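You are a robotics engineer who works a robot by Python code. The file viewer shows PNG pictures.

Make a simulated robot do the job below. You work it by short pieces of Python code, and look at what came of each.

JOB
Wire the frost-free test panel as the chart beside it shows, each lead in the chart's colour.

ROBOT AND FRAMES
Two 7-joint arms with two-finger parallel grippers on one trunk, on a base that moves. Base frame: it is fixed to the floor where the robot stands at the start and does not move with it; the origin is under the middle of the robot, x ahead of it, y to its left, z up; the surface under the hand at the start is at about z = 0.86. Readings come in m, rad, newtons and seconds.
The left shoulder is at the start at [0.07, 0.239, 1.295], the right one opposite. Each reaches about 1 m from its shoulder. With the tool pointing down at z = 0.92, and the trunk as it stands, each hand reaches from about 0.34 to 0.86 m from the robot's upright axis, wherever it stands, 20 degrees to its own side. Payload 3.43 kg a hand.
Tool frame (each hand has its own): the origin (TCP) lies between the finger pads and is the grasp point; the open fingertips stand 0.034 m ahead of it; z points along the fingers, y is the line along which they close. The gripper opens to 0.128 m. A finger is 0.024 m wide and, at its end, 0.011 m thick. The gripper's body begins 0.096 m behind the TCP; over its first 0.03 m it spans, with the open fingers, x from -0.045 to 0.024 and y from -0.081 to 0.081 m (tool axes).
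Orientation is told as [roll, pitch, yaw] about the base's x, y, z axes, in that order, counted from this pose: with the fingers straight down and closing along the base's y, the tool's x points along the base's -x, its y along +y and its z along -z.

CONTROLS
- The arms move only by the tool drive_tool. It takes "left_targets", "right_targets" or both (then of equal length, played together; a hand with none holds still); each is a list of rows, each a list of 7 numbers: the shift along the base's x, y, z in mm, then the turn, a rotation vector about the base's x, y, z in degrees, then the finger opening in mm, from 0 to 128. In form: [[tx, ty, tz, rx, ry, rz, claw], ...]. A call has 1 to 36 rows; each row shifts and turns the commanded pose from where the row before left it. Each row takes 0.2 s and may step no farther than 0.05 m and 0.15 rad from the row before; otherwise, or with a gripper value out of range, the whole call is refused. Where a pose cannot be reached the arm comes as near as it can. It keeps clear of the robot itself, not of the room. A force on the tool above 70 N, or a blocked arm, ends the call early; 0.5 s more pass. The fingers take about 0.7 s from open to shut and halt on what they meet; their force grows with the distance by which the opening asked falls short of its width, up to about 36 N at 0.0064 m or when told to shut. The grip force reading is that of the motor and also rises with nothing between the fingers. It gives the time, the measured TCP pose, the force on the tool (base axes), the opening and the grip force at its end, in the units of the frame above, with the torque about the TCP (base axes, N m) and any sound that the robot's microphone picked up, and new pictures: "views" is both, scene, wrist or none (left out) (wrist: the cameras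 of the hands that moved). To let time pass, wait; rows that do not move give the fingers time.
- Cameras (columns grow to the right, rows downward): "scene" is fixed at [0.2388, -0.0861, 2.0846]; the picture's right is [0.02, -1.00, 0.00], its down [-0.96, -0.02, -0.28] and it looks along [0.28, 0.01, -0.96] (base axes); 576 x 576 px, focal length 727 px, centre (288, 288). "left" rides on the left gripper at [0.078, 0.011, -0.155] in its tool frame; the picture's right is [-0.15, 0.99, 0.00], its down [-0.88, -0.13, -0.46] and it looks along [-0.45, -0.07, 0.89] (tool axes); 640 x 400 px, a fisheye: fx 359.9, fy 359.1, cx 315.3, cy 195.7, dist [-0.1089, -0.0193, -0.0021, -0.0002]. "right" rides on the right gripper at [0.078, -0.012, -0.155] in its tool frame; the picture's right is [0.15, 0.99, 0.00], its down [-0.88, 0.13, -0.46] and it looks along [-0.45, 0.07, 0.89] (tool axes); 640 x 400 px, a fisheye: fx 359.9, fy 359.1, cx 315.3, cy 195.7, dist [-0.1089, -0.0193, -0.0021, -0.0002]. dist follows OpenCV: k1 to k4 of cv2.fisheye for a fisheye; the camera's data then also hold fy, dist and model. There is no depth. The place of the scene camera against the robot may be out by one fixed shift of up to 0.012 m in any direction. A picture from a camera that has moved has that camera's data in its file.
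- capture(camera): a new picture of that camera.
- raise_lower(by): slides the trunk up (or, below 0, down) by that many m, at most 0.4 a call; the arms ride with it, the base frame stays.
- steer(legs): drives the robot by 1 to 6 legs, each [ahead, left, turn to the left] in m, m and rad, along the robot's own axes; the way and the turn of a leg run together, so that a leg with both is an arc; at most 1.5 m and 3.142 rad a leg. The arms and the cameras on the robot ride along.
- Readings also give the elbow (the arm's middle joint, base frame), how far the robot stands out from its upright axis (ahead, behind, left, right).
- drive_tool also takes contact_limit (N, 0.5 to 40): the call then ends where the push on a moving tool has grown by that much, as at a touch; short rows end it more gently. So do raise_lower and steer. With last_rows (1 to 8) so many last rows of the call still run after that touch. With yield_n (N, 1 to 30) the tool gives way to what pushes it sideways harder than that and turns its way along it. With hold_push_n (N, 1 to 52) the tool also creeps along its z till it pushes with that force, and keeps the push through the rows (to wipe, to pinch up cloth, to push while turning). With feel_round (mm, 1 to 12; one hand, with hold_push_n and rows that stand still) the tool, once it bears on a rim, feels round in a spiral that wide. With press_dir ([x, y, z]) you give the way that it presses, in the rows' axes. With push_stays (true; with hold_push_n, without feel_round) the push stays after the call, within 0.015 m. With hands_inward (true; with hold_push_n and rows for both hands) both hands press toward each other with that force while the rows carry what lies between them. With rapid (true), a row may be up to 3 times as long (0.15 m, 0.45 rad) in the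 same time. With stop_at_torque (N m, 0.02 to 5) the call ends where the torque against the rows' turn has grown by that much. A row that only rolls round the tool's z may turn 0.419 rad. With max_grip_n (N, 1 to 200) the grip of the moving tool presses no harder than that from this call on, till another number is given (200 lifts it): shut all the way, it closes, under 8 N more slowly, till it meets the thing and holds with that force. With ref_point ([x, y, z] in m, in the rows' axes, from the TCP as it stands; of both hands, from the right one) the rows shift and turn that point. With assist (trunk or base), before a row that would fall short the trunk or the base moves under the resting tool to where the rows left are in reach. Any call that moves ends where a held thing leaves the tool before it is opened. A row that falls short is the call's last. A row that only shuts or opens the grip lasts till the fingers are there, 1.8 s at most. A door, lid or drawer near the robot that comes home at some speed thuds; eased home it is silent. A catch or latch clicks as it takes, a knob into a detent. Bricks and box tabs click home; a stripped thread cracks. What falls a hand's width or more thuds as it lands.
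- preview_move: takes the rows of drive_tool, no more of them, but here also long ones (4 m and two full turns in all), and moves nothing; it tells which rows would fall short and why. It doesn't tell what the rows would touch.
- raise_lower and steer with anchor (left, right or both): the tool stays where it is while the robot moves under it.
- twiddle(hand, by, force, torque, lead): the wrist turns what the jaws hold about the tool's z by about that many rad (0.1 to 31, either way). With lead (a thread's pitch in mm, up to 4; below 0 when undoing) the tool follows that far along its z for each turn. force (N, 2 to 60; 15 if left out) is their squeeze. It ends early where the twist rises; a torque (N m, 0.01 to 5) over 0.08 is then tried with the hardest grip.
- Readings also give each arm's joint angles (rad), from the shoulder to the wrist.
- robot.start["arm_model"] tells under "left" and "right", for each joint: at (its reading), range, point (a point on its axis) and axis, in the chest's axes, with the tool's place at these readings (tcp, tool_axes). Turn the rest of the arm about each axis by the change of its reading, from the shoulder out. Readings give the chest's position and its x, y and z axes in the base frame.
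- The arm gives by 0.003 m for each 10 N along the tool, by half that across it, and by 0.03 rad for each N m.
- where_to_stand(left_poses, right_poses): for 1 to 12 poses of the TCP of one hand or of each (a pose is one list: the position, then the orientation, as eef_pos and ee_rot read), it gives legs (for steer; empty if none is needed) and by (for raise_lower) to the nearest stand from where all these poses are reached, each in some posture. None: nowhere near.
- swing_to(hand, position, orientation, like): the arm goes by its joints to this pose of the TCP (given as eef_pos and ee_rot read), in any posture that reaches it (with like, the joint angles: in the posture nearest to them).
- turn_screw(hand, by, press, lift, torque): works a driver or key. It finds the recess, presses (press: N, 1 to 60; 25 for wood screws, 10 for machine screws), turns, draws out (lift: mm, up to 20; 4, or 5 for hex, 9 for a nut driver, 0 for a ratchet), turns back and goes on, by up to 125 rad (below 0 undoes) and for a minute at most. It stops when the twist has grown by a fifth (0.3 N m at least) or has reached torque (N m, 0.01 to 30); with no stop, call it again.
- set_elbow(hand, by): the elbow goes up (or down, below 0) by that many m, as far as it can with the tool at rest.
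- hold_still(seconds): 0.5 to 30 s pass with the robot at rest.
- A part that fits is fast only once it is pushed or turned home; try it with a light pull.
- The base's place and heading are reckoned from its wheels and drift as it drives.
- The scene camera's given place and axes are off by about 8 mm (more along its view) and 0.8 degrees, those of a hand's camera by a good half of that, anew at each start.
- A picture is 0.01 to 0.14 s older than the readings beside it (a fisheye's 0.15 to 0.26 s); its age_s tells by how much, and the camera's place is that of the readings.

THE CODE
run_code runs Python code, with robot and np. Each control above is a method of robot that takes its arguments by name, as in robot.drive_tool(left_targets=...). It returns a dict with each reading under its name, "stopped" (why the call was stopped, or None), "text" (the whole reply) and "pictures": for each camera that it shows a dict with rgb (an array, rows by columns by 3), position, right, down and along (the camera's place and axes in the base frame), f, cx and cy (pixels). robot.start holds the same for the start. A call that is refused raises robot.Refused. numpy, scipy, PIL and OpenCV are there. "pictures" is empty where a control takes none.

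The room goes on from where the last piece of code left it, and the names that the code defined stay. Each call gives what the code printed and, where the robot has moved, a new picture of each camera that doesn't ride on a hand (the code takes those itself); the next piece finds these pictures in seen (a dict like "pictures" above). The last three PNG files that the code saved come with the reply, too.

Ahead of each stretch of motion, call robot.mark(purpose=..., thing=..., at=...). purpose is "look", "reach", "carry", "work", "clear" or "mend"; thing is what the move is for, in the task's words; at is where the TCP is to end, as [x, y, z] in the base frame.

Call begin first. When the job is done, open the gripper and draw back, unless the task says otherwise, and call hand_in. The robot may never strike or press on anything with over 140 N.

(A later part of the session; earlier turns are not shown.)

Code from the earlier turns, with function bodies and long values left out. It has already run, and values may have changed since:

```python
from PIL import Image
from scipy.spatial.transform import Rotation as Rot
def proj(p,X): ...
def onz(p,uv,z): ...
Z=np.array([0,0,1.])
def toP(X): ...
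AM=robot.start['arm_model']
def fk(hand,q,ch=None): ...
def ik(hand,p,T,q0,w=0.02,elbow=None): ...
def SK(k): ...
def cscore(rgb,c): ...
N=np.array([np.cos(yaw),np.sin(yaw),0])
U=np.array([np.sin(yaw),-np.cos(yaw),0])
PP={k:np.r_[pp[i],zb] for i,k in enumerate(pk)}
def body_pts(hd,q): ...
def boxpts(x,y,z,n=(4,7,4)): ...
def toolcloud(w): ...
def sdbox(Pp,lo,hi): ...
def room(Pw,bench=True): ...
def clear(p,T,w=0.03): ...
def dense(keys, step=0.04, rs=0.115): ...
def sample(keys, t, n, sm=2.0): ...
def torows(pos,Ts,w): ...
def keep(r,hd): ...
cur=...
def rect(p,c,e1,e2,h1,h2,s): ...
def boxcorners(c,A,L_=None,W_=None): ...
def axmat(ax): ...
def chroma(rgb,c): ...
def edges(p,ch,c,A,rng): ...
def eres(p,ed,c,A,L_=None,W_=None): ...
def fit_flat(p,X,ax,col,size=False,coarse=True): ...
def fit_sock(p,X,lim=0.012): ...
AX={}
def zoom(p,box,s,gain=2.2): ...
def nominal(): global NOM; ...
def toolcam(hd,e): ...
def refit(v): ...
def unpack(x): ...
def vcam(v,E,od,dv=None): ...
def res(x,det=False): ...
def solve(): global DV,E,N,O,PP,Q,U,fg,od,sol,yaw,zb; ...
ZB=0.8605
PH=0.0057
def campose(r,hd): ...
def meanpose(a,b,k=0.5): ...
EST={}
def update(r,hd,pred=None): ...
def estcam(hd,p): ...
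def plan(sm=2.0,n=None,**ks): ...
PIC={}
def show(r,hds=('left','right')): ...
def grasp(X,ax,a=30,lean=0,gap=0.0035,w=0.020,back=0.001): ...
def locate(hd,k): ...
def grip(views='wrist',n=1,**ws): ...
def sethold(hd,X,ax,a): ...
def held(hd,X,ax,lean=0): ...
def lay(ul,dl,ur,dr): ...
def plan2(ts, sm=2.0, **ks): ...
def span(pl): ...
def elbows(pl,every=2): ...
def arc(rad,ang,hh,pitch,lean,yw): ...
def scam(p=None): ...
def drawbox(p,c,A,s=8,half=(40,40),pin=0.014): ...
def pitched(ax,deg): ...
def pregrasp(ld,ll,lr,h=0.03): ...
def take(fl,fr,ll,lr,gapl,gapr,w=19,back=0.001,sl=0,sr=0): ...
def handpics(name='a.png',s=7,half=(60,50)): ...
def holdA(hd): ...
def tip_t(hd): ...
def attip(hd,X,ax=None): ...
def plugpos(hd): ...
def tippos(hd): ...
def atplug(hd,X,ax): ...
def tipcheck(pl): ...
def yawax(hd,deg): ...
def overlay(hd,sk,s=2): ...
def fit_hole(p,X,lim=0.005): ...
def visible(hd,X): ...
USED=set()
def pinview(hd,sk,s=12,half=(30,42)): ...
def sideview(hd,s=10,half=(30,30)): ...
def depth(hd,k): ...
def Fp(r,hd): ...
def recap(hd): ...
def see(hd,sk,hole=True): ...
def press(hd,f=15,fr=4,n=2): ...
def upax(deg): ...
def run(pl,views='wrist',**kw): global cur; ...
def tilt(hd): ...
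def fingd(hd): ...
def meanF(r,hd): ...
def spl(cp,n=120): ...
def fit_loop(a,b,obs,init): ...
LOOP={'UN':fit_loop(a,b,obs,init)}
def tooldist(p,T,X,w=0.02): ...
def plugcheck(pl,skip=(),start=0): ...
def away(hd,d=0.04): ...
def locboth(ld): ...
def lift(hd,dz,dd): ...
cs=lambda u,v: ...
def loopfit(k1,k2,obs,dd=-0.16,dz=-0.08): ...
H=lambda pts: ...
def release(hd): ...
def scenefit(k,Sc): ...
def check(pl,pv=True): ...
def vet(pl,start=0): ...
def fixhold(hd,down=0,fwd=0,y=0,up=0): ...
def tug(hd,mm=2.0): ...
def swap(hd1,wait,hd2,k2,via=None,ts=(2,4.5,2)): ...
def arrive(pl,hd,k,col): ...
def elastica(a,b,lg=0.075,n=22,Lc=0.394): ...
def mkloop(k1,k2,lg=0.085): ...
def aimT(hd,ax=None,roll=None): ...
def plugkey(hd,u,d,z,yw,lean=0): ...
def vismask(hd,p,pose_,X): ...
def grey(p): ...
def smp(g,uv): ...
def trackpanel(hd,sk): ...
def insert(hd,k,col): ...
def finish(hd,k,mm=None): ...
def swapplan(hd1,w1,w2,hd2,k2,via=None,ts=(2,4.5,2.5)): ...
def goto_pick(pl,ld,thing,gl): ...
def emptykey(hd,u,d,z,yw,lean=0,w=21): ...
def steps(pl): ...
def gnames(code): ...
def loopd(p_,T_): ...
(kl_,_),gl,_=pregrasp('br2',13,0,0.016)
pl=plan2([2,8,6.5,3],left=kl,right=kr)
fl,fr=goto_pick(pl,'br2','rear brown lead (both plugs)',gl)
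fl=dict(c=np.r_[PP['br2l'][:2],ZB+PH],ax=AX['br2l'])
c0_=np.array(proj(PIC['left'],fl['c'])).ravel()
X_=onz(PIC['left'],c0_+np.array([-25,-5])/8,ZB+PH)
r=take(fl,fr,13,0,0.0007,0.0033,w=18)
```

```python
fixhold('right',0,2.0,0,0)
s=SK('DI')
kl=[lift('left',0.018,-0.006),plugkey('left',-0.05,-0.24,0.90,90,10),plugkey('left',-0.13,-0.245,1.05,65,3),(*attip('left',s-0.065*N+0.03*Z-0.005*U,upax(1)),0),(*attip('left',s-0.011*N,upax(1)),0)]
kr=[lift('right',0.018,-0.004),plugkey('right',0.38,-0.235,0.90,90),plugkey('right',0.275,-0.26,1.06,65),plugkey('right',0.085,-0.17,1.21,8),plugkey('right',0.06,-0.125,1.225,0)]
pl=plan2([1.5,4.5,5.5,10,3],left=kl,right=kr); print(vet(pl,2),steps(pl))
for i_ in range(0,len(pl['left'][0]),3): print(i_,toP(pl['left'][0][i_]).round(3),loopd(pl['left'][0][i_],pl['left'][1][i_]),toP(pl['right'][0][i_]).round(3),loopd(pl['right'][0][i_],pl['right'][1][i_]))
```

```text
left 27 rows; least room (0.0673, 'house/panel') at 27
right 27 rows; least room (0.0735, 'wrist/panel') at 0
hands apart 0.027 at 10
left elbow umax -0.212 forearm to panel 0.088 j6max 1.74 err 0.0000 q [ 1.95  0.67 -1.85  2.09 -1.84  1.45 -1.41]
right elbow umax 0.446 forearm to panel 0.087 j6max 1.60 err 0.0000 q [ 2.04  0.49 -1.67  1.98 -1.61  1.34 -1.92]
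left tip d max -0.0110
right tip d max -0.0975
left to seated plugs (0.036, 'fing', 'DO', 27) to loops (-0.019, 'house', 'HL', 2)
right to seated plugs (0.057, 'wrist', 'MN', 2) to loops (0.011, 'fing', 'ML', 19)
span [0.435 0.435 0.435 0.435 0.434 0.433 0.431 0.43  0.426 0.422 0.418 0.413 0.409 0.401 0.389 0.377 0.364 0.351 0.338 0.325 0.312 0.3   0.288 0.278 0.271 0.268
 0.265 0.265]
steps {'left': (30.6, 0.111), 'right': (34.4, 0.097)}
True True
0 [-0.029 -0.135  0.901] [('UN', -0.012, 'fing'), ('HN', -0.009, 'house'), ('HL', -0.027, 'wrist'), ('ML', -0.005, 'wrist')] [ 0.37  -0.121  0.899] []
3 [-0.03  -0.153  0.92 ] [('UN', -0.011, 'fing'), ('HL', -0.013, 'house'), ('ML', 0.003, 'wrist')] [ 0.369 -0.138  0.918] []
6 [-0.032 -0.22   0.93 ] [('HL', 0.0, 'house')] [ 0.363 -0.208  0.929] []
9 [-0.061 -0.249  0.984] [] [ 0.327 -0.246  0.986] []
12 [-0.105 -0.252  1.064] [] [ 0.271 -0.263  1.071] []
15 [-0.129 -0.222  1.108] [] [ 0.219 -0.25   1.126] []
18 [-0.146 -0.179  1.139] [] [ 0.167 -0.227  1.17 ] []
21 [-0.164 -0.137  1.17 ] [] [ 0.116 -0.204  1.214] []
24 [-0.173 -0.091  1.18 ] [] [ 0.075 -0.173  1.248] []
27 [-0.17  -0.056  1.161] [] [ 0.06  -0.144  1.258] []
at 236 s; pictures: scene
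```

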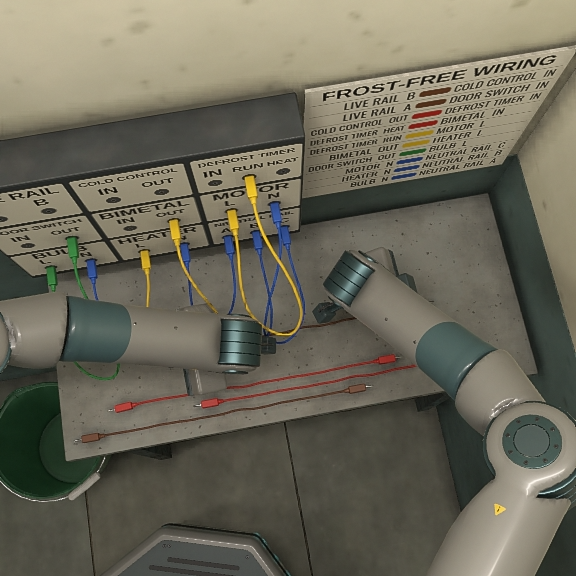

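```python
kl=[lift('left',0.024,-0.006),plugkey('left',-0.052,-0.24,0.905,90,10),plugkey('left',-0.135,-0.245,1.06,64,3),(*attip('left',s-0.065*N+0.03*Z-0.005*U,upax(1)),0),(*attip('left',s-0.011*N,upax(1)),0)]
kr=[lift('right',0.024,-0.004),plugkey('right',0.383,-0.235,0.905,90),plugkey('right',0.275,-0.26,1.08,64),plugkey('right',0.085,-0.18,1.22,8),plugkey('right',0.06,-0.125,1.225,0)]
pl=plan2([1.5,4.5,5.5,10,3],left=kl,right=kr)
if vet(pl,2) and steps(pl): arrive(pl,'left','DI','brown')
```

```text
left 27 rows; least room (0.0673, 'house/panel') at 27
right 27 rows; least room (0.0735, 'wrist/panel') at 0
hands apart 0.033 at 10
left elbow umax -0.214 forearm to panel 0.087 j6max 1.74 err 0.0000 q [ 1.95  0.68 -1.85  2.09 -1.84  1.46 -1.41]
right elbow umax 0.448 forearm to panel 0.087 j6max 1.61 err 0.0000 q [ 2.03  0.49 -1.67  1.98 -1.61  1.34 -1.92]
left tip d max -0.0110
right tip d max -0.0975
left to seated plugs (0.036, 'fing', 'DO', 27) to loops (-0.017, 'wrist', 'HL', 2)
right to seated plugs (0.058, 'wrist', 'MN', 2) to loops (0.017, 'wrist', 'ML', 5)
span [0.435 0.435 0.435 0.435 0.435 0.435 0.435 0.434 0.431 0.427 0.423 0.419 0.414 0.406 0.394 0.381 0.368 0.355 0.342 0.329 0.316 0.304 0.292 0.282 0.275 0.27
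 0.266 0.265]
steps {'left': (31.6, 0.11), 'right': (36.9, 0.096)}
l [-0.1708 -0.0554  1.1592] F [ 0.9 -0.6  0.5] w 0.0108 36.2 q [ 1.96  0.67 -1.87  2.1  -1.85  1.44 -1.4 ] el [-0.51 -0.18  1.43]
r [ 0.06   -0.1437  1.2574] F [-0.5  1.3 -1. ] w 0.0106 35.9 q [ 2.04  0.49 -1.68  1.98 -1.6   1.32 -1.92] el [ 0.35 -0.42  1.48]
left sees ['BI'] hole 0.87 shift [ 0.3  1.  -0.7] rot [-0.01 -0.    0.03] res 0.15
[-0.3 -9.7 -2.1] [-0.  1.]
right sees ['LA', 'LB', 'TH', 'BI'] hole 0.00 shift [-0.6  1.1 -0.4] rot [ 0.03  0.03 -0.02] res 0.20
at 243 s; pictures: scene, a.png, b.png
```

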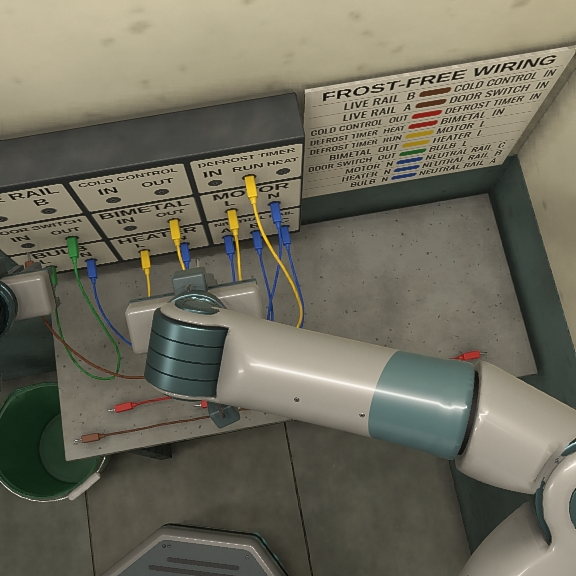

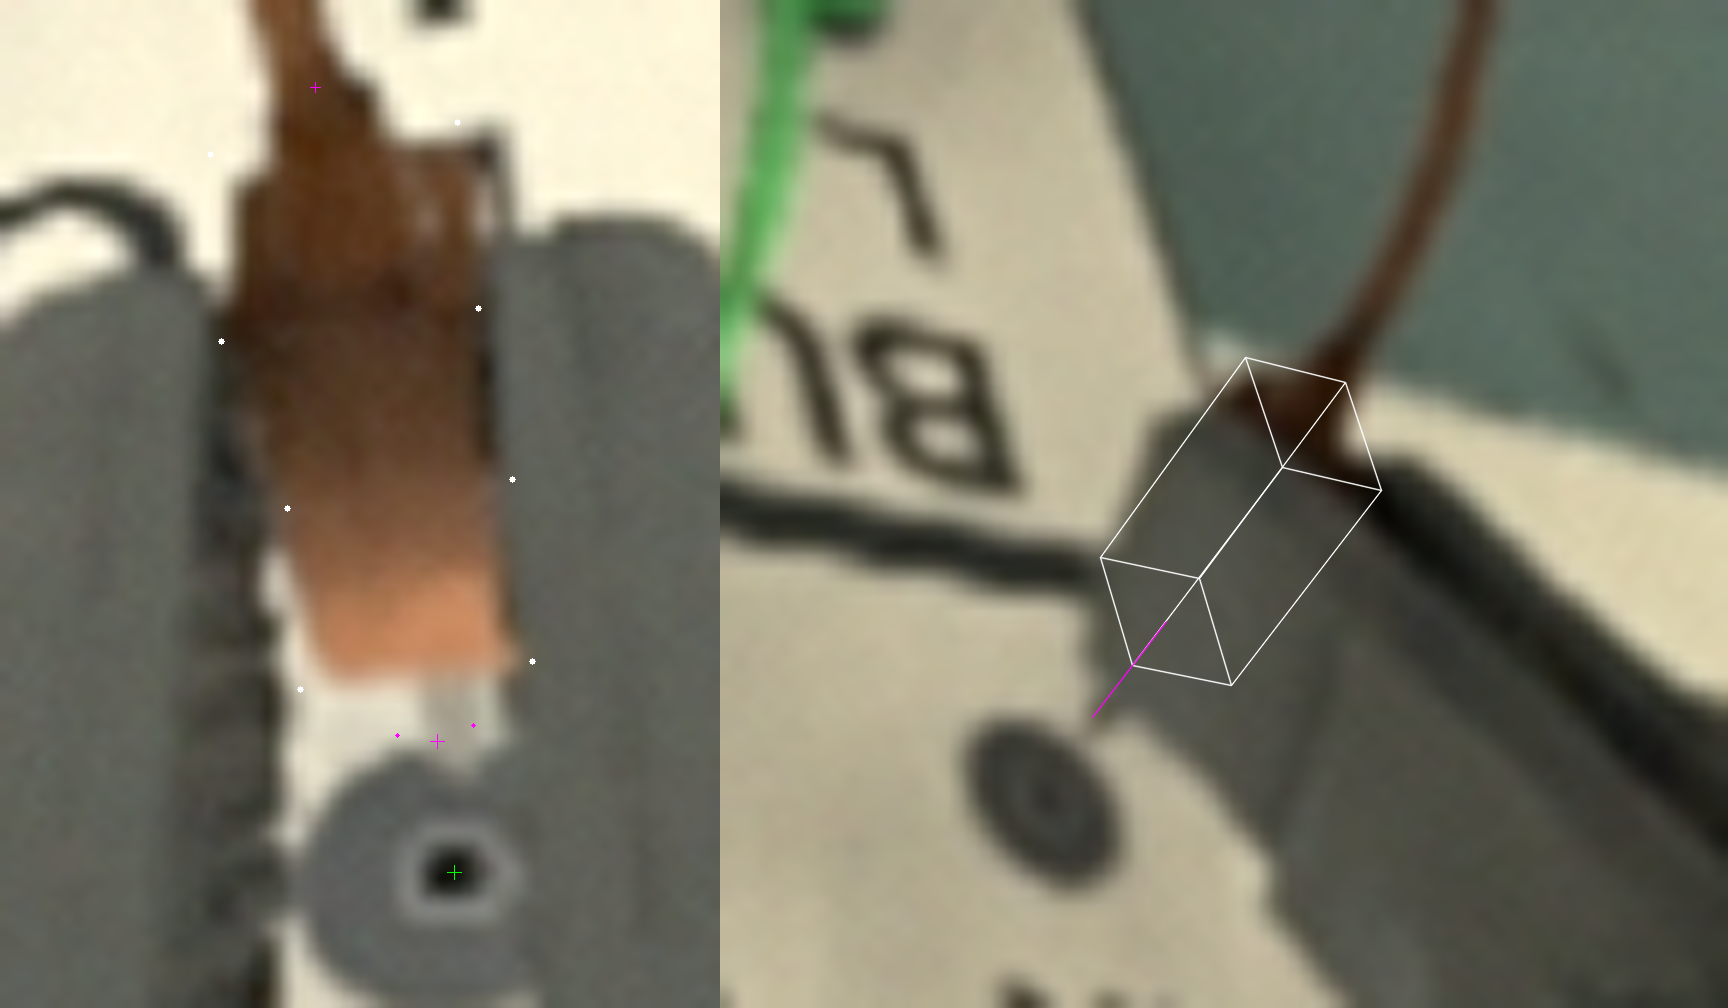

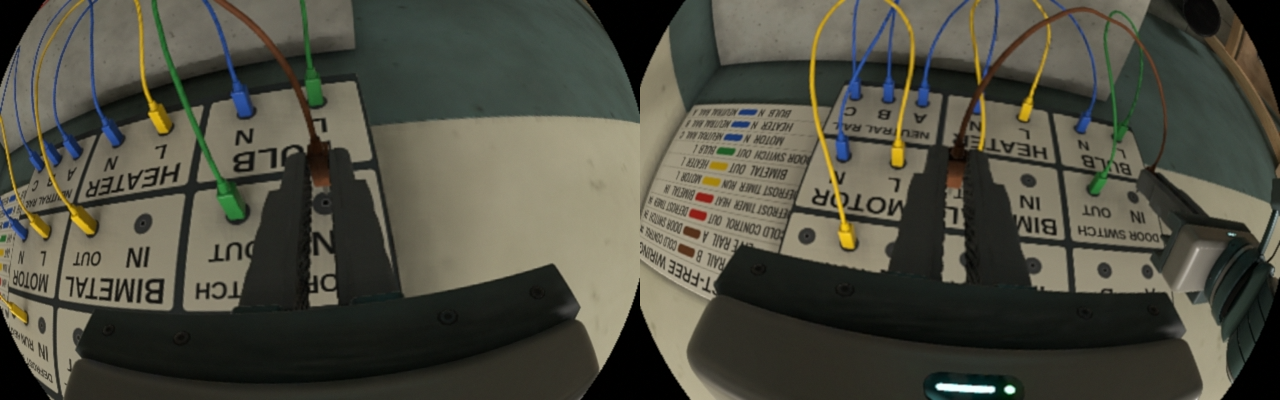

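```python
fixhold('left',0,0.5,0.9,0)
print(insert('left','DI','brown') and finish('left','DI'))
Image.fromarray(pinview('right','LA')).save('b.png')
```

```text
l [-0.1691 -0.05    1.161 ] F [-0.1  0.5  0. ] w 0.0108 35.6 q [ 1.96  0.67 -1.87  2.08 -1.84  1.44 -1.41] el [-0.5  -0.18  1.43]
left sees ['BI'] hole 0.00 shift [ 0.3 -0.6 -0.6] rot [ 0.01  0.01 -0.01] res 0.04
left tracked 2716 shift [-0.1 -0.6  0.3] rot [0.01 0.04 0.07] res 0.27
at mouth [ 0.4 -6.1 -0.1]
STOPPED stopped in row 11 (left hand): the force on the tool changed by as much as was asked; the commanded pose now lies on the row's line, as far along as the tool got
['heard: snap', "stopped in row 11 (left hand): the force on the tool changed by as much as was asked; the commanded pose now lies on the row's line, as far along as the tool got"]
l [-0.1702 -0.0344  1.1617] F [-1.6 -5.5  1.1] w 0.0108 36.2 q [ 1.95  0.67 -1.86  2.02 -1.82  1.43 -1.48] el [-0.5  -0.18  1.42]
left sees ['BI'] hole 0.00 shift [-0.1  0.8  1. ] rot [-0.01 -0.01  0.01] res 0.07
left tracked 2676 shift [ 1.3  1.1 -0.5] rot [0.14 0.12 0.05] res 0.32
took 2.7 snap True [ 0.1 12.   0.7] [-0.  -0.2] [-6. -6.]
l [-0.1691 -0.0361  1.1617] F [-1.3  5.3  0.2] w 0.0108 36.4 q [ 1.95  0.67 -1.86  2.04 -1.85  1.44 -1.45] el [-0.5  -0.17  1.42]
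left sees ['BI'] hole 0.00 shift [-1.2  1.8  1.1] rot [-0.01 -0.01  0.03] res 0.10
left tracked 2657 shift [ 1.1  0.7 -1.3] rot [ 0.13 -0.67  0.02] res 0.30
pull 5.0 mm [-1.8  4.9  0.5] depth 12.0 -> 11.8
True
at 247 s; pictures: scene, a.png, b.png
```

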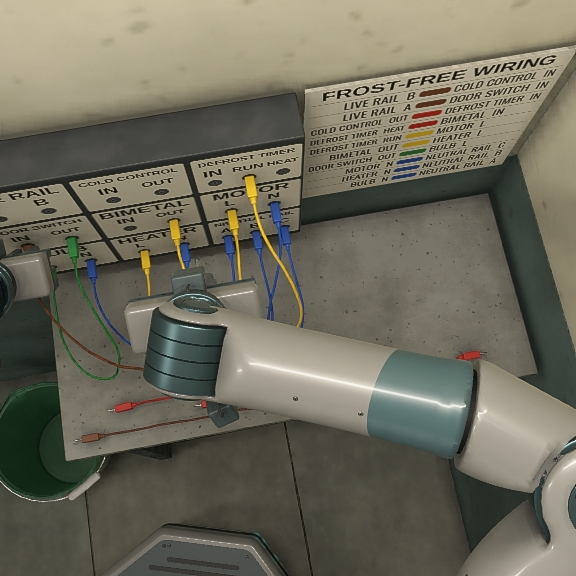

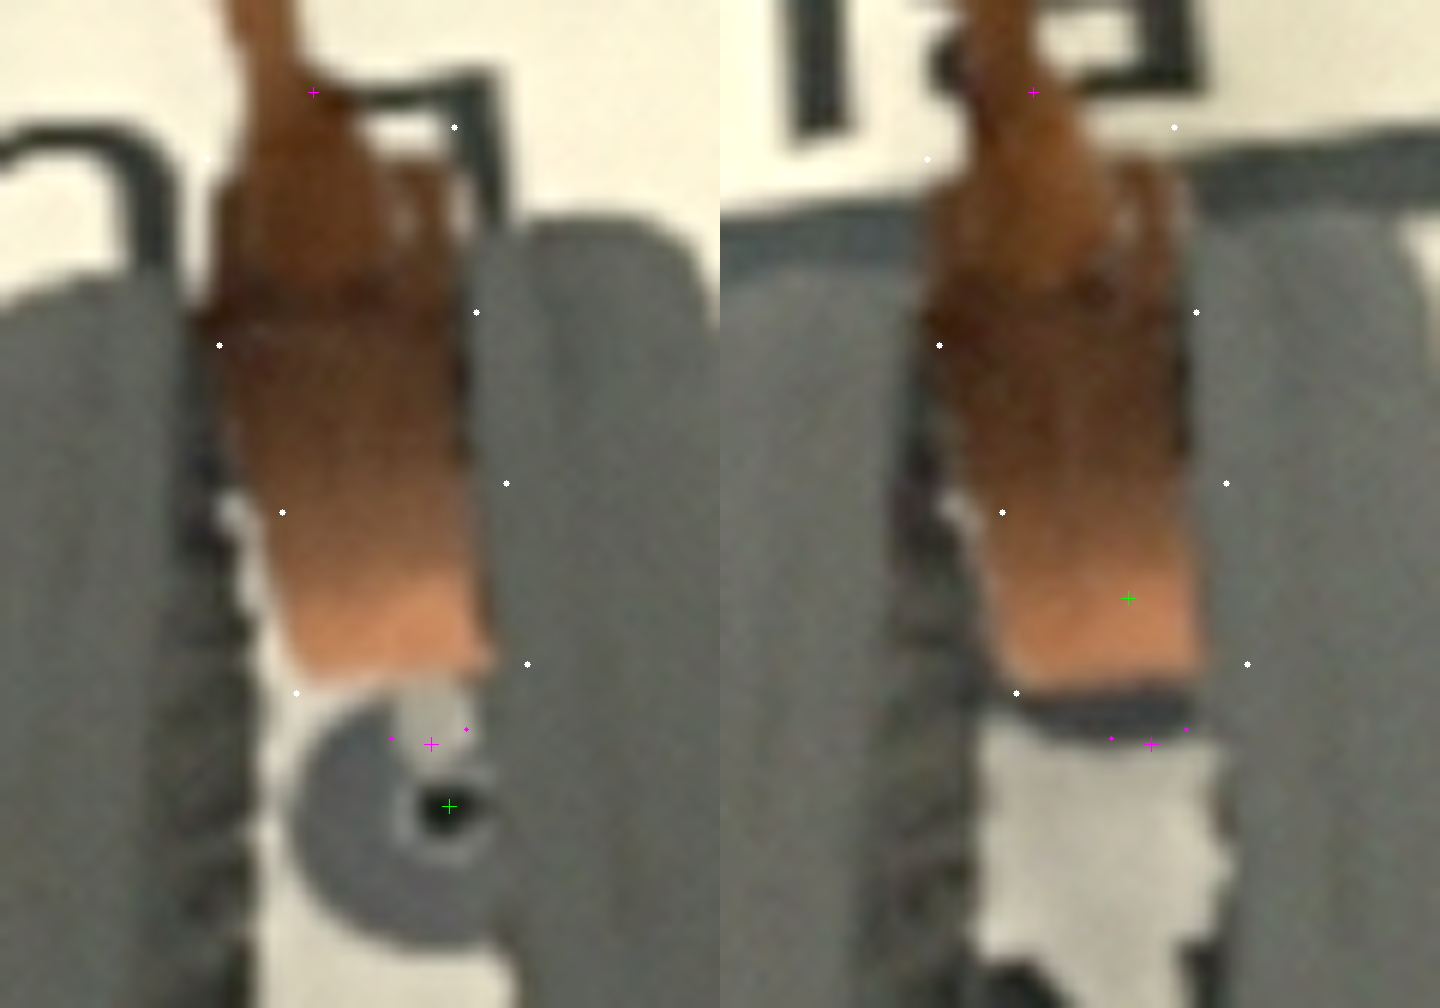

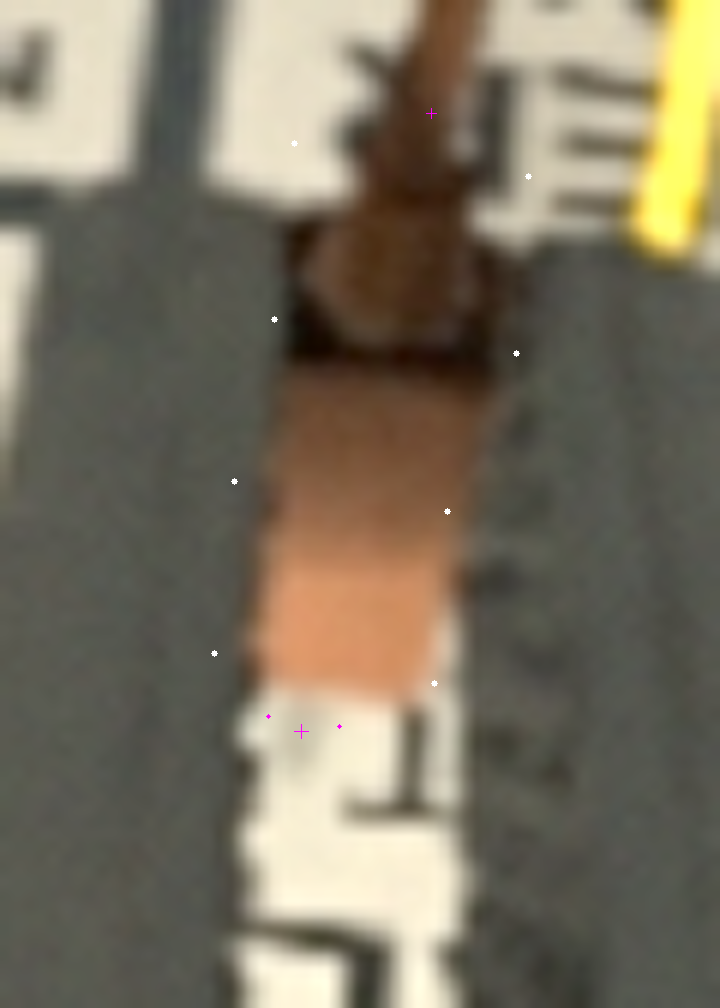

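```python
fixhold('right',1.5,0.9,0,0)
release('left'); LOOP['DI']=mkloop('DI','LA',0.105)
```

```text
l [-0.1691 -0.0339  1.1613] F [-0.9  0.7  0.2] w 0.0209 0.1 q [ 1.95  0.67 -1.86  2.04 -1.85  1.44 -1.46] el [-0.51 -0.17  1.42]
at 249 s; pictures: scene
```

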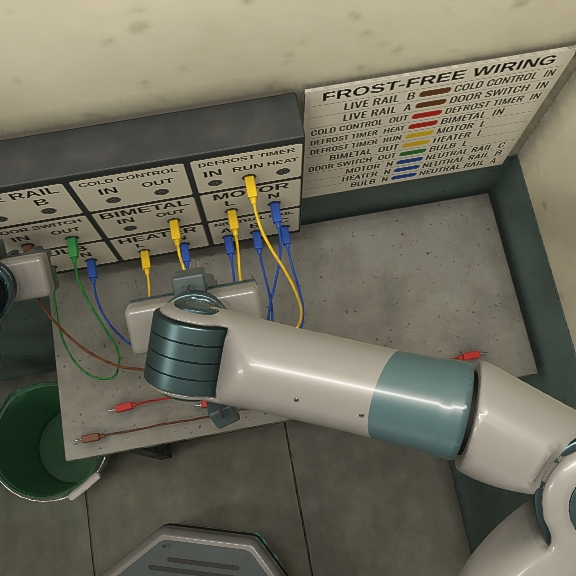

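```python
s=SK('LA'); gR=attip('right',s+0.012*N,upax(1)); gR2=attip('right',s-0.02*N,upax(1))
cl_=np.vstack(list(toolcloud(0.02).values()))
def gap2(a,b): return float(np.sqrt((((cl_@a[1].T+a[0])[:,None]-(cl_@b[1].T+b[0])[None])**2).sum(2).min()))
q0_=np.array(cur['left_joint angles']); off_=EST['left'][0]-fk('left',q0_)[0]
for u_,d_,z_,yw_,ln_ in[(-0.36,-0.11,1.12,0,0),(-0.36,-0.11,1.05,20,0),(-0.36,-0.13,1.0,30,0),(-0.37,-0.13,1.0,45,0),(-0.34,-0.14,0.97,30,0),(-0.33,-0.12,1.0,10,0),(-0.33,-0.12,0.98,25,0),(-0.30,-0.15,0.95,25,0),(-0.38,-0.16,0.97,60,0),(-0.35,-0.10,1.08,15,0)]:
    k_=emptykey('left',u_,d_,z_,yw_,ln_); q_=q0_
    for t_ in(0.25,0.5,0.75,1):
        pm_=meanpose(EST['left'],k_[:2],t_); q_,e1_,e2_=ik('left',pm_[0]-off_,pm_[1],q_)
    print((u_,d_,z_,yw_),'gap %.3f'%min(gap2(k_,gR),gap2(k_,gR2)),clear(*k_[:2]),q_.round(2),toP(fk('left',q_)[2][3]).round(2),'err %.3f'%e1_,min(tooldist(k_[0],k_[1],LOOP[x_]) for x_ in('DI','UL')))
```

```text
(-0.36, -0.11, 1.12, 0) gap 0.071 (0.1384, 'fing/wall') [ 1.98  1.2  -1.95  2.42 -1.96  1.44 -1.6 ] [-0.69 -0.28  1.36] err 0.000 (0.122, 'house')
(-0.36, -0.11, 1.05, 20) gap 0.066 (0.126, 'house/panel') [ 1.83  1.07 -2.03  2.39 -2.1   1.53 -1.12] [-0.65 -0.24  1.35] err 0.000 (0.092, 'house')
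(-0.36, -0.13, 1.0, 30) gap 0.082 (0.1348, 'house/panel') [ 1.72  1.   -2.06  2.39 -2.18  1.58 -0.85] [-0.63 -0.22  1.32] err 0.000 (0.083, 'house')
(-0.37, -0.13, 1.0, 45) gap 0.073 (0.1364, 'house/panel') [ 1.72  0.96 -2.05  2.33 -2.06  1.64 -0.64] [-0.61 -0.21  1.32] err 0.000 (0.074, 'wrist')
(-0.34, -0.14, 0.97, 30) gap 0.097 (0.1317, 'house/panel') [ 1.64  0.92 -2.08  2.38 -2.23  1.58 -0.76] [-0.6 -0.2  1.3] err 0.000 (0.062, 'house')
(-0.33, -0.12, 1.0, 10) gap 0.085 (0.1281, 'house/panel') [ 1.71  1.02 -2.07  2.4  -2.27  1.44 -1.16] [-0.63 -0.22  1.32] err 0.000 (0.076, 'house')
(-0.33, -0.12, 0.98, 25) gap 0.087 (0.1134, 'house/panel') [ 1.67  0.92 -2.06  2.34 -2.23  1.53 -0.88] [-0.6  -0.2   1.31] err 0.000 (0.057, 'house')
(-0.3, -0.15, 0.95, 25) gap 0.103 (0.1322, 'house/panel') [ 1.58  0.82 -2.07  2.37 -2.28  1.58 -0.74] [-0.56 -0.18  1.29] err 0.000 (0.037, 'house')
(-0.38, -0.16, 0.97, 60) gap 0.099 (0.1551, 'house/panel') [ 1.64  0.93 -2.06  2.32 -2.02  1.69 -0.34] [-0.6 -0.2  1.3] err 0.000 (0.059, 'wrist')
(-0.35, -0.1, 1.08, 15) gap 0.055 (0.1159, 'house/panel') [ 1.89  1.07 -1.99  2.37 -2.04  1.51 -1.25] [-0.65 -0.24  1.36] err 0.000 (0.091, 'house')
at 249 s; pictures: none, as the robot has not moved
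```

```python
kl=[away('left',0.036),emptykey('left',-0.29,-0.095,1.15,10),emptykey('left',-0.34,-0.13,1.03,30),emptykey('left',-0.34,-0.14,1.0,35)]
kr=[(*EST['right'],0),plugkey('right',0.0,-0.11,1.235,0),(*attip('right',s-0.035*N+0.005*Z+0.025*U,upax(1)),0),(*attip('right',s-0.011*N,upax(1)),0)]
pl=plan2([2,4,5.5,2.5],left=kl,right=kr)
if vet(pl,2) and steps(pl): arrive(pl,'right','LA','brown')
```

```text
left 16 rows; least room (0.0456, 'house/panel') at 0
right 16 rows; least room (0.087, 'house/panel') at 16
hands apart 0.067 at 12
left elbow umax -0.505 forearm to panel 0.123 j6max 1.63 err 0.0000 q [ 1.7   0.91 -2.04  2.38 -2.12  1.63 -0.7 ]
right elbow umax 0.354 forearm to panel 0.183 j6max 1.33 err 0.0000 q [ 2.02 -0.07 -1.67  1.51 -1.63  1.33 -1.81]
right tip d max -0.0110
left to seated plugs (0.009, 'fing', 'DI', 2) to loops (-0.011, 'fing', 'DI', 2)
right to seated plugs (0.091, 'fing', 'DI', 16) to loops (0.0, 'fing', 'DI', 14)
steps {'left': (33.9, 0.063), 'right': (27.8, 0.007)}
l [-0.3405 -0.1415  0.9995] F [-0.7  0.4  0.2] w 0.0209 0.1 q [ 1.7   0.91 -2.05  2.39 -2.12  1.63 -0.7 ] el [-0.6  -0.2   1.32]
r [-0.1707 -0.0602  1.2584] F [-0.6  0.8  0.2] w 0.0106 35.8 q [ 2.02 -0.06 -1.67  1.52 -1.64  1.32 -1.81] el [ 0.14 -0.32  1.48]
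right sees ['LB', 'CI', 'CO', 'TI', 'BI'] hole 0.71 shift [ 0.3 -1.7  0.8] rot [ 0.04  0.03 -0.03] res 0.32
[ -0.4 -12.9   0.7] [-0.1  1. ]
left sees no socket
at 252 s; pictures: scene, a.png, b.png
```

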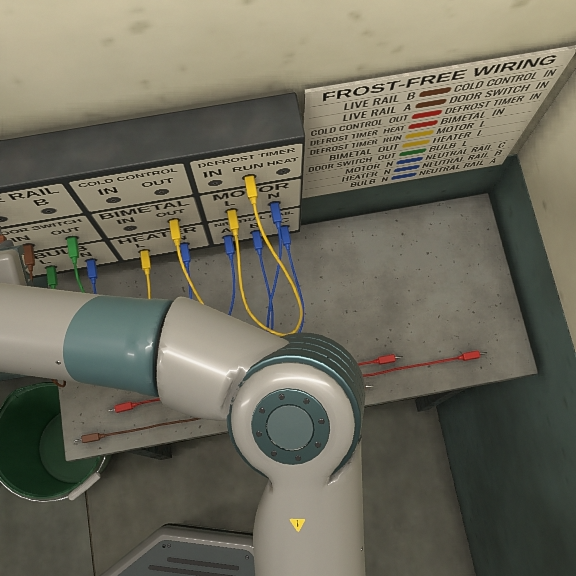

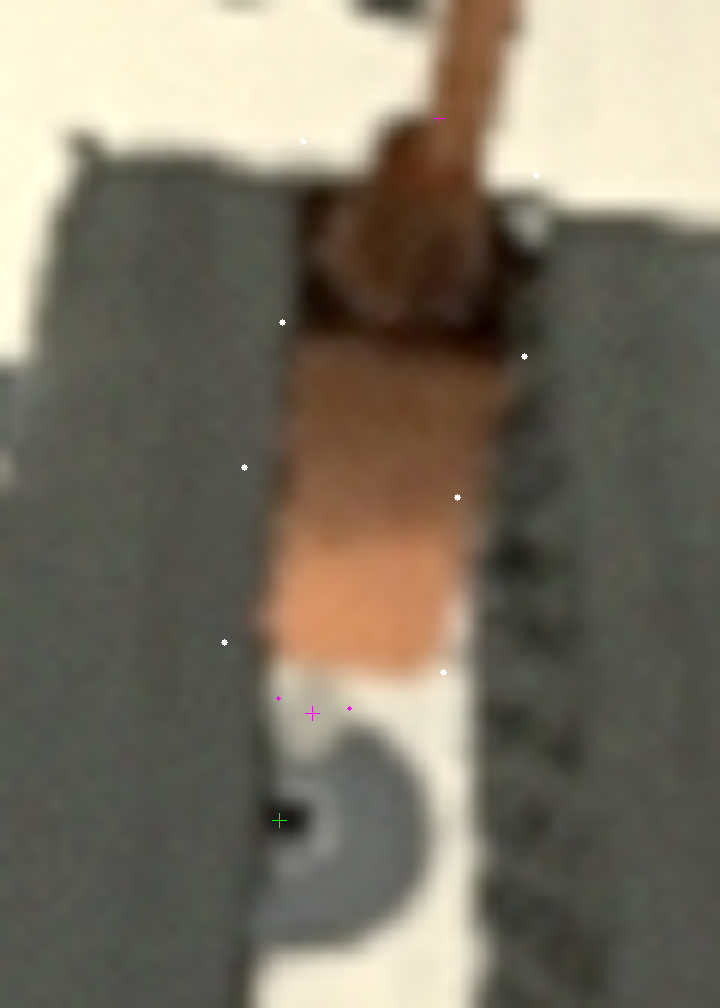

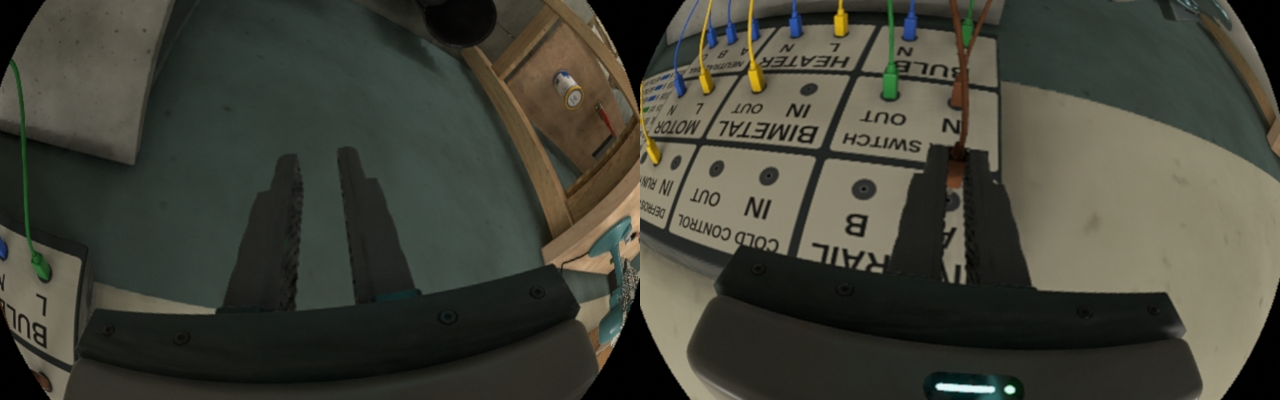

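```python
fixhold('right',-0.5,0,0,0.1)
print(insert('right','LA','brown') and finish('right','LA'))
```

```text
r [-0.1703 -0.052   1.2584] F [ 0.2  0.2 -1. ] w 0.0106 36.2 q [ 2.02 -0.08 -1.67  1.48 -1.62  1.33 -1.84] el [ 0.13 -0.32  1.48]
right sees ['LB', 'CI', 'CO', 'TI', 'BI'] hole 0.00 shift [-0.8 -0.5  0.6] rot [-0.04  0.02 -0.  ] res 0.21
right tracked 4166 shift [-0.5  0.9 -0.2] rot [-0.15  0.08 -0.27] res 0.25
at mouth [-1.  -3.1 -0.1]
STOPPED stopped in row 11 (right hand): the force on the tool changed by as much as was asked; the commanded pose now lies on the row's line, as far along as the tool got
['heard: snap', "stopped in row 11 (right hand): the force on the tool changed by as much as was asked; the commanded pose now lies on the row's line, as far along as the tool got"]
r [-0.1702 -0.0369  1.2583] F [-0.6 -6.1  2.8] w 0.0106 36.2 q [ 2.   -0.09 -1.66  1.4  -1.6   1.32 -1.92] el [ 0.13 -0.32  1.47]
right sees ['LB', 'CI', 'CO', 'TI', 'BI'] hole 0.00 shift [0.2 0.1 1.3] rot [-0.01  0.01 -0.01] res 0.13
right tracked 4302 shift [-0.3  0.3  0.1] rot [-0.04  0.04 -0.15] res 0.28
took 2.7 snap True [-0.4 11.4 -0. ] [-0.3 -0.2] [-9.5 -9.7]
r [-0.1703 -0.0367  1.258 ] F [-2.   3.8  0.7] w 0.0106 36.3 q [ 2.   -0.08 -1.67  1.43 -1.63  1.31 -1.89] el [ 0.13 -0.32  1.47]
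right sees ['LB', 'CI', 'CO', 'TI', 'BI'] hole 0.00 shift [ 0.4 -0.9  0.8] rot [-0.03  0.01 -0.01] res 0.14
right tracked 4237 shift [-0.4  0.4 -0.1] rot [-0.09 -0.   -0.18] res 0.26
pull 5.0 mm [-1.6  2.8  1.2] depth 11.4 -> 11.4
True
at 257 s; pictures: scene, a.png
```

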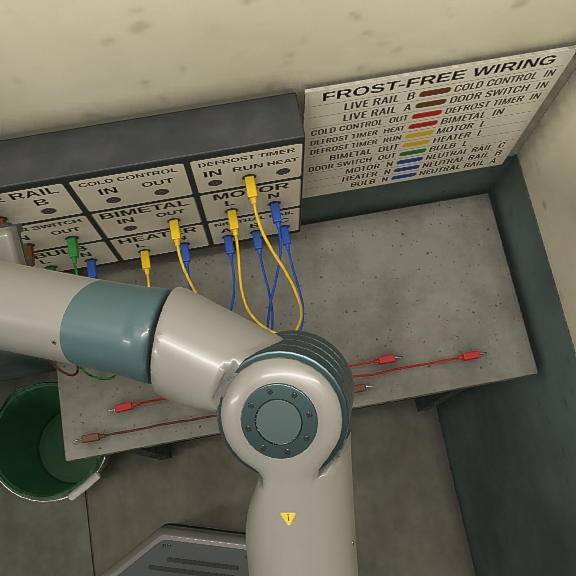

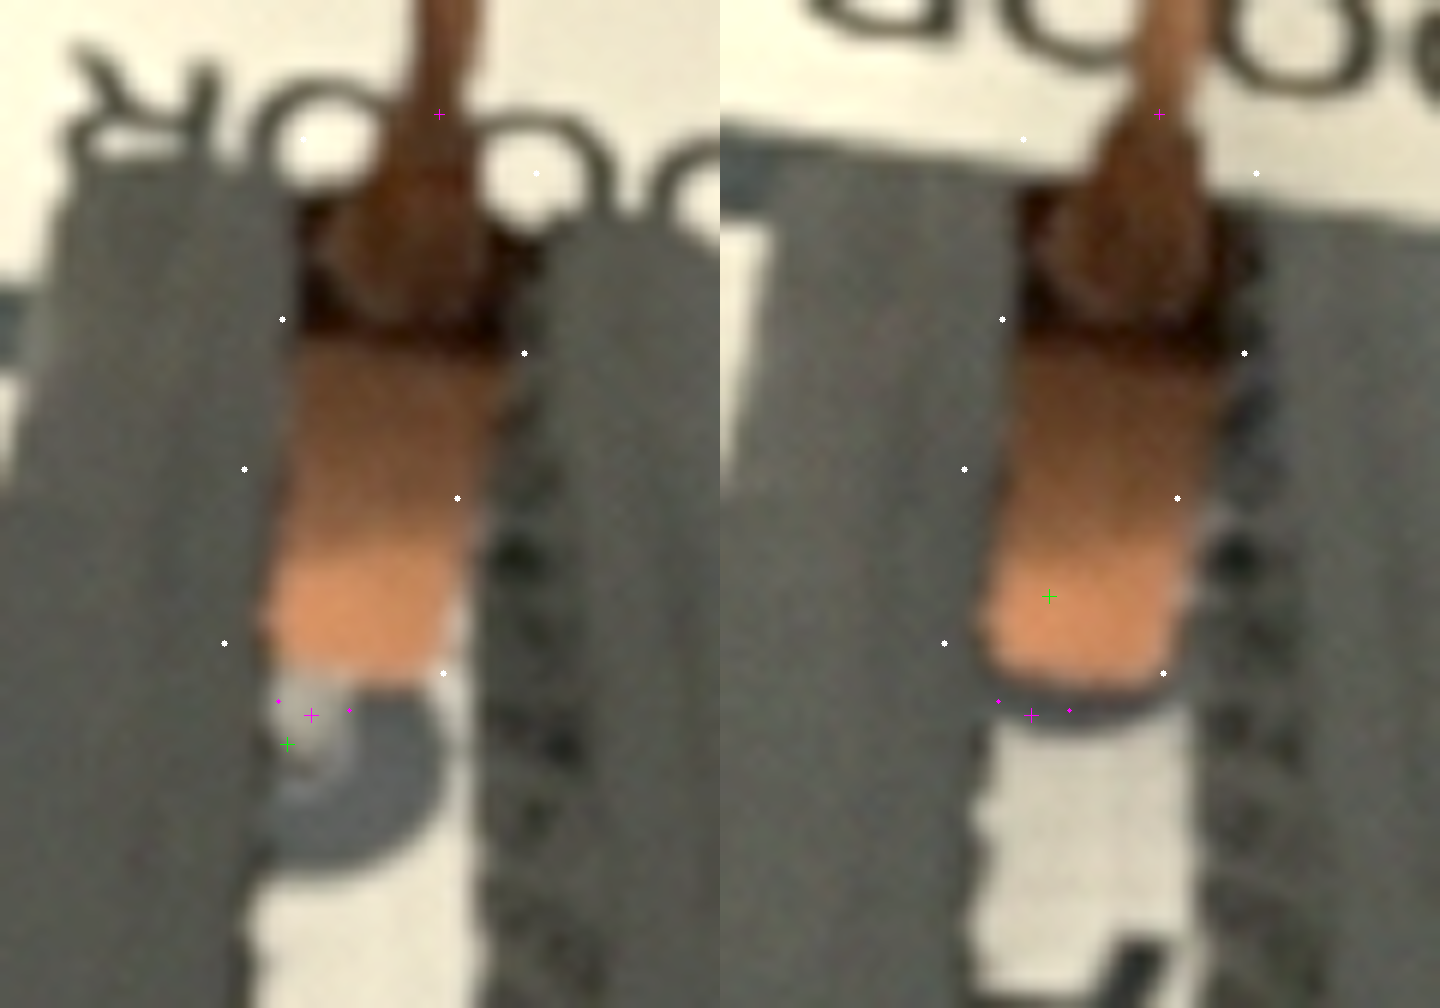

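```python
release('right')
def armcheck(pl,every=2):
    PLG=np.array([SK(k_)-x_*N for k_ in USED for x_ in(0.02,0.04)]); LP=np.vstack(list(LOOP.values())); res={}
    for hd,(pos,Ts,w) in pl.items():
        q=np.array(cur[hd+'_joint angles']); off=EST[hd][0]-fk(hd,q)[0]; a=(9,0);b=(9,0);j4=0
        for i in list(range(every,len(pos),every))+[len(pos)-1]:
            q,e1,e2=ik(hd,pos[i]-off,Ts[i],q); pts=fk(hd,q)[2]; j4=max(j4,q[3])
            fa=np.linspace(pts[3],pts[5],14)+off; rad=np.linspace(0.075,0.052,14)[:,None]
            a=min(a,(round(float((np.linalg.norm(fa[:,None]-PLG[None],axis=2)-rad).min()),3),i)); b=min(b,(round(float((np.linalg.norm(fa[:,None]-LP[None],axis=2)-rad).min()),3),i))
        print(hd,'forearm to plugs',a,'to loops',b,'j4max %.2f'%j4)
(kl_,kr_),gl,gr=pregrasp('r2',12,12,0.026)
print(loopd(*gl),loopd(*gr))
kr=[away('right',0.04),emptykey('right',0.06,-0.19,1.27,20,2),emptykey('right',0.28,-0.255,1.08,75,10),(kr_[0]+0.02*Z-0.025*N,kr_[1],24),kr_]
kl=[(*EST['left'],21),emptykey('left',-0.30,-0.20,0.98,55,5),emptykey('left',-0.17,-0.265,0.955,85,12),(kl_[0]+0.01*Z-0.03*N-0.01*U,kl_[1],24),kl_]
pl=plan2([2,6,8,4.5,2.5],left=kl,right=kr)
print(vet(pl,2),steps(pl)); armcheck(pl)
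for i_ in range(0,len(pl['left'][0]),3): print(i_,toP(pl['left'][0][i_]).round(3),loopd(pl['left'][0][i_],pl['left'][1][i_]),toP(pl['right'][0][i_]).round(3),loopd(pl['right'][0][i_],pl['right'][1][i_]))
```

```text
r [-0.1704 -0.0374  1.2588] F [-0.2 -0.3  0.3] w 0.0206 0.1 q [ 2.   -0.09 -1.67  1.43 -1.62  1.32 -1.89] el [ 0.13 -0.32  1.47]
[] []
left 25 rows; least room (0.1284, 'house/bench') at 25
right 25 rows; least room (0.0648, 'fing/wall') at 0
hands apart 0.035 at 25
left elbow umax -0.302 forearm to panel 0.100 j6max 1.92 err 0.0000 q [ 1.4   0.2  -1.83  1.87 -1.79  1.88  0.5 ]
right elbow umax 0.452 forearm to panel 0.186 j6max 1.56 err 0.0000 q [ 1.58  0.7  -2.06  1.96 -2.18  1.47 -0.39]
left to seated plugs (0.121, 'house', 'HL', 25) to loops (0.001, 'house', 'UL', 24)
right to seated plugs (0.007, 'fing', 'LA', 2) to loops (0.009, 'fing', 'ML', 13)
steps {'left': (18.4, 0.067), 'right': (44.4, 0.121)}
True True
left forearm to plugs (0.078, 24) to loops (-0.049, 25) j4max 2.43
right forearm to plugs (0.167, 25) to loops (0.026, 25) j4max 2.27
0 [-0.341 -0.142  0.999] [] [-0.17  -0.037  1.259] [('DI', 0.005, 'fing')]
3 [-0.339 -0.144  0.999] [] [-0.16  -0.06   1.288] []
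6 [-0.32  -0.171  0.99 ] [] [-0.055 -0.124  1.282] []
9 [-0.298 -0.2    0.98 ] [] [ 0.057 -0.186  1.265] []
12 [-0.251 -0.224  0.971] [] [ 0.143 -0.214  1.199] []
15 [-0.202 -0.249  0.961] [] [ 0.225 -0.239  1.127] []
18 [-0.157 -0.261  0.951] [] [ 0.285 -0.252  1.051] []
21 [-0.12  -0.247  0.941] [] [ 0.299 -0.241  0.965] []
24 [-0.104 -0.218  0.93 ] [('UL', 0.001, 'house')] [ 0.301 -0.218  0.931] []
at 259 s; pictures: scene
```

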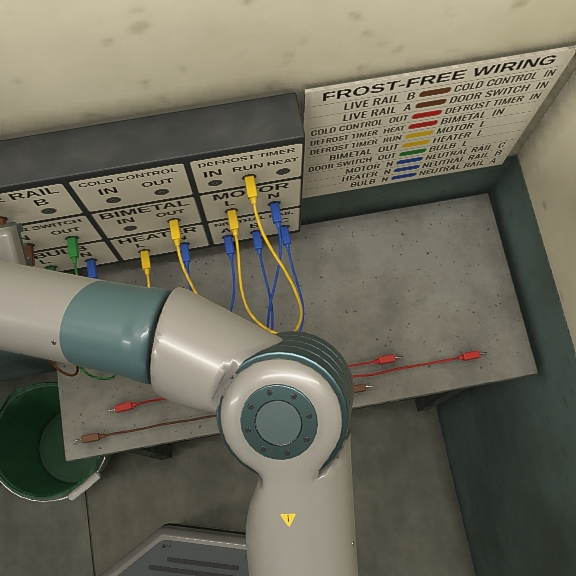

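```python
def armline(pl,hd,final=None):
    pos,Ts,w=pl[hd]; q=np.array(cur[hd+'_joint angles']); off=EST[hd][0]-fk(hd,q)[0]
    for i in range(1,len(pos)): q,e1,e2=ik(hd,pos[i]-off,Ts[i],q)
    if final is not None: q,e1,e2=ik(hd,final[0]-off,final[1],q)
    pts=fk(hd,q)[2]; fa=np.linspace(pts[3],pts[5],14)+off; rad=np.linspace(0.07,0.05,14)[:,None]
    return q.round(2),toP(fa[[0,-1]]).round(3).tolist(),round(float((np.linalg.norm(fa[:,None]-LOOP['DI'][None],axis=2)-rad).min()),3)
print(armline(pl,'left',gl)); print(toP(LOOP['DI'][::6]).round(3).tolist())
print(robot.preview_move(**{hd+'_targets':torows(*v) for hd,v in pl.items()}))
```

```text
(array([ 1.36,  0.19, -1.86,  1.83, -1.83,  1.85,  0.48]), [[-0.3, -0.148, 1.2], [0.007, -0.253, 1.107]], -0.051)
[[-0.17, -0.038, 1.127], [-0.17, -0.057, 1.121], [-0.17, -0.075, 1.113], [-0.17, -0.092, 1.103], [-0.17, -0.11, 1.094], [-0.17, -0.129, 1.088], [-0.17, -0.148, 1.086], [-0.17, -0.167, 1.091], [-0.17, -0.183, 1.102], [-0.17, -0.193, 1.119], [-0.17, -0.196, 1.139], [-0.17, -0.191, 1.158], [-0.17, -0.18, 1.175], [-0.17, -0.166, 1.189], [-0.17, -0.15, 1.2], [-0.17, -0.132, 1.208], [-0.17, -0.113, 1.215], [-0.17, -0.094, 1.22], [-0.17, -0.075, 1.224], [-0.17, -0.055, 1.226]]
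{'stopped': None, 'text': 'every row is in reach', 'every row is in reach': '', 'pictures': {}}
at 259 s; pictures: scene
```

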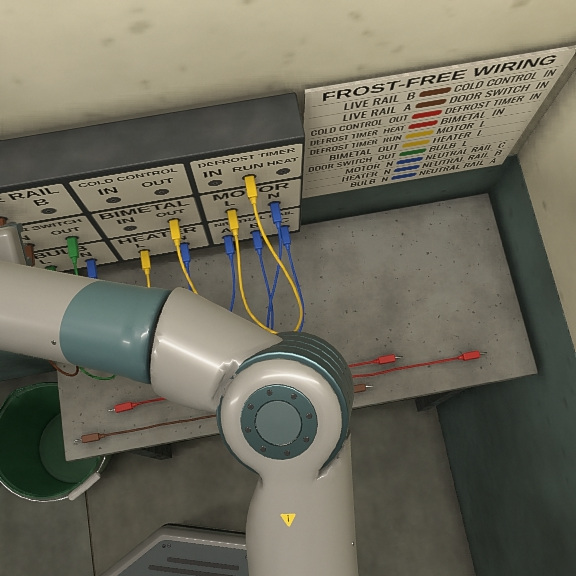

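```python
from scipy.optimize import least_squares
def raised(hd,q,by):
    p0,T0,pts,_=fk(hd,q); z0=pts[3][2]
    for t_ in np.linspace(0,1,6)[1:]:
        qq=q.copy()
        def f(x):
            P_,T_,ps,_=fk(hd,x); return np.r_[(P_-p0)*10,Rot.from_matrix(T_@T0.T).as_rotvec()*3,(ps[3][2]-z0-by*t_)*3,0.01*(x-qq)]
        rg=np.array(AM[hd]['range']); q=least_squares(f,np.clip(q,rg[:,0]+1e-3,rg[:,1]-1e-3),bounds=(rg[:,0],rg[:,1])).x
    return q
def follow(hd,q,poses,show_=True):
    off=EST[hd][0]-fk(hd,np.array(cur[hd+'_joint angles']))[0]; m=9; mg=9; rg=np.array(AM[hd]['range'])
    for p_,T_ in poses:
        q,e1,e2=ik(hd,p_-off,T_,q); pts=fk(hd,q)[2]; fa=np.linspace(pts[3],pts[5],14)+off; rad=np.linspace(0.07,0.05,14)[:,None]
        m=min(m,float((np.linalg.norm(fa[:,None]-LOOP['DI'][None],axis=2)-rad).min())); mg=min(mg,float(np.minimum(q-rg[:,0],rg[:,1]-q).min()))
    return q.round(2),toP(fa[0]).round(3),'loop %.3f'%m,'joint margin %.2f'%mg
q0_=np.array(cur['left_joint angles']); print(np.round(AM['left']['range'],2).tolist())
for by_ in(0,0.05,0.1,0.15,0.2):
    q_=raised('left',q0_,by_) if by_ else q0_; print(by_,q_.round(2),toP(fk('left',q_)[2][3]).round(2),follow('left',q_,list(zip(*pl['left'][:2]))[1::2]+[gl]))
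```

```text
[[-1.15, 2.97], [-0.4, 2.57], [-2.57, 2.57], [0.03, 2.51], [-2.86, 2.86], [-2.01, 2.01], [-3.0, 3.0]]
0 [ 1.7   0.91 -2.05  2.39 -2.12  1.63 -0.7 ] [-0.6  -0.2   1.32] (array([ 1.37,  0.19, -1.86,  1.83, -1.83,  1.84,  0.48]), array([-0.3  , -0.148,  1.201]), 'loop -0.051', 'joint margin 0.09')
0.05 [ 1.88  0.83 -2.29  2.39 -2.1   1.48 -0.61] [-0.57 -0.19  1.37] (array([ 1.49,  0.15, -2.02,  1.83, -1.73,  1.68,  0.51]), array([-0.279, -0.144,  1.249]), 'loop -0.045', 'joint margin 0.09')
0.1 [ 2.02  0.72 -2.49  2.39 -2.09  1.33 -0.52] [-0.54 -0.19  1.42] (array([ 1.6 ,  0.09, -2.15,  1.83, -1.64,  1.53,  0.53]), array([-0.255, -0.147,  1.291]), 'loop -0.021', 'joint margin 0.07')
0.15 [ 2.07  0.67 -2.57  2.39 -2.08  1.26 -0.48] [-0.52 -0.19  1.44] (array([ 1.64,  0.06, -2.2 ,  1.83, -1.61,  1.47,  0.53]), array([-0.246, -0.15 ,  1.305]), 'loop -0.011', 'joint margin 0.00')
0.2 [ 2.09  0.66 -2.57  2.39 -2.06  1.25 -0.49] [-0.52 -0.19  1.45] (array([ 1.64,  0.06, -2.2 ,  1.83, -1.61,  1.47,  0.53]), array([-0.246, -0.15 ,  1.305]), 'loop -0.011', 'joint margin 0.00')
at 259 s; pictures: none, as the robot has not moved
```

```python
(kl_,kr_),gl,gr=pregrasp('r2',13,11,0.026)
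kr=[away('right',0.04),emptykey('right',0.06,-0.195,1.275,20,2),emptykey('right',0.285,-0.255,1.09,75,9),(kr_[0]+0.02*Z-0.022*N,kr_[1],24),kr_]
kl=[(*EST['left'],21),emptykey('left',-0.30,-0.20,0.99,55,5),emptykey('left',-0.16,-0.265,0.96,85,13),(kl_[0]+0.01*Z-0.03*N-0.005*U,kl_[1],24),kl_]
pl=plan2([2,6,8,4.5,3],left=kl,right=kr)
if vet(pl,2) and steps(pl): fl,fr=goto_pick(pl,'r2','rear red lead (both plugs)',gl)
```

```text
left 26 rows; least room (0.1276, 'house/bench') at 26
right 26 rows; least room (0.0648, 'fing/wall') at 0
hands apart 0.037 at 26
left elbow umax -0.297 forearm to panel 0.098 j6max 1.92 err 0.0000 q [ 1.4   0.19 -1.84  1.88 -1.79  1.87  0.52]
right elbow umax 0.452 forearm to panel 0.185 j6max 1.56 err 0.0000 q [ 1.58  0.69 -2.07  1.95 -2.16  1.46 -0.4 ]
left to seated plugs (0.124, 'house', 'HL', 26) to loops (0.001, 'house', 'UL', 25)
right to seated plugs (0.007, 'fing', 'LA', 2) to loops (0.012, 'fing', 'ML', 13)
steps {'left': (19.2, 0.066), 'right': (43.9, 0.118)}
l [-0.1038 -0.2178  0.9289] F [-0.2 -0.5 -0.3] w 0.0248 0.0 q [ 1.56  0.14 -2.04  1.88 -1.68  1.66  0.56] el [-0.28 -0.15  1.28]
r [ 0.3018 -0.2152  0.9283] F [-0.1 -0.3  0.4] w 0.0246 0.1 q [ 1.58  0.69 -2.07  1.96 -2.17  1.47 -0.38] el [ 0.43 -0.45  1.29]
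r2l moved [ 0.2 -1.1  0. ] turn 0.6 82 0.66
r2r moved [-1.  1.  0.] turn 2.3 79 0.64
at 266 s; pictures: scene, b.png, a.png
```

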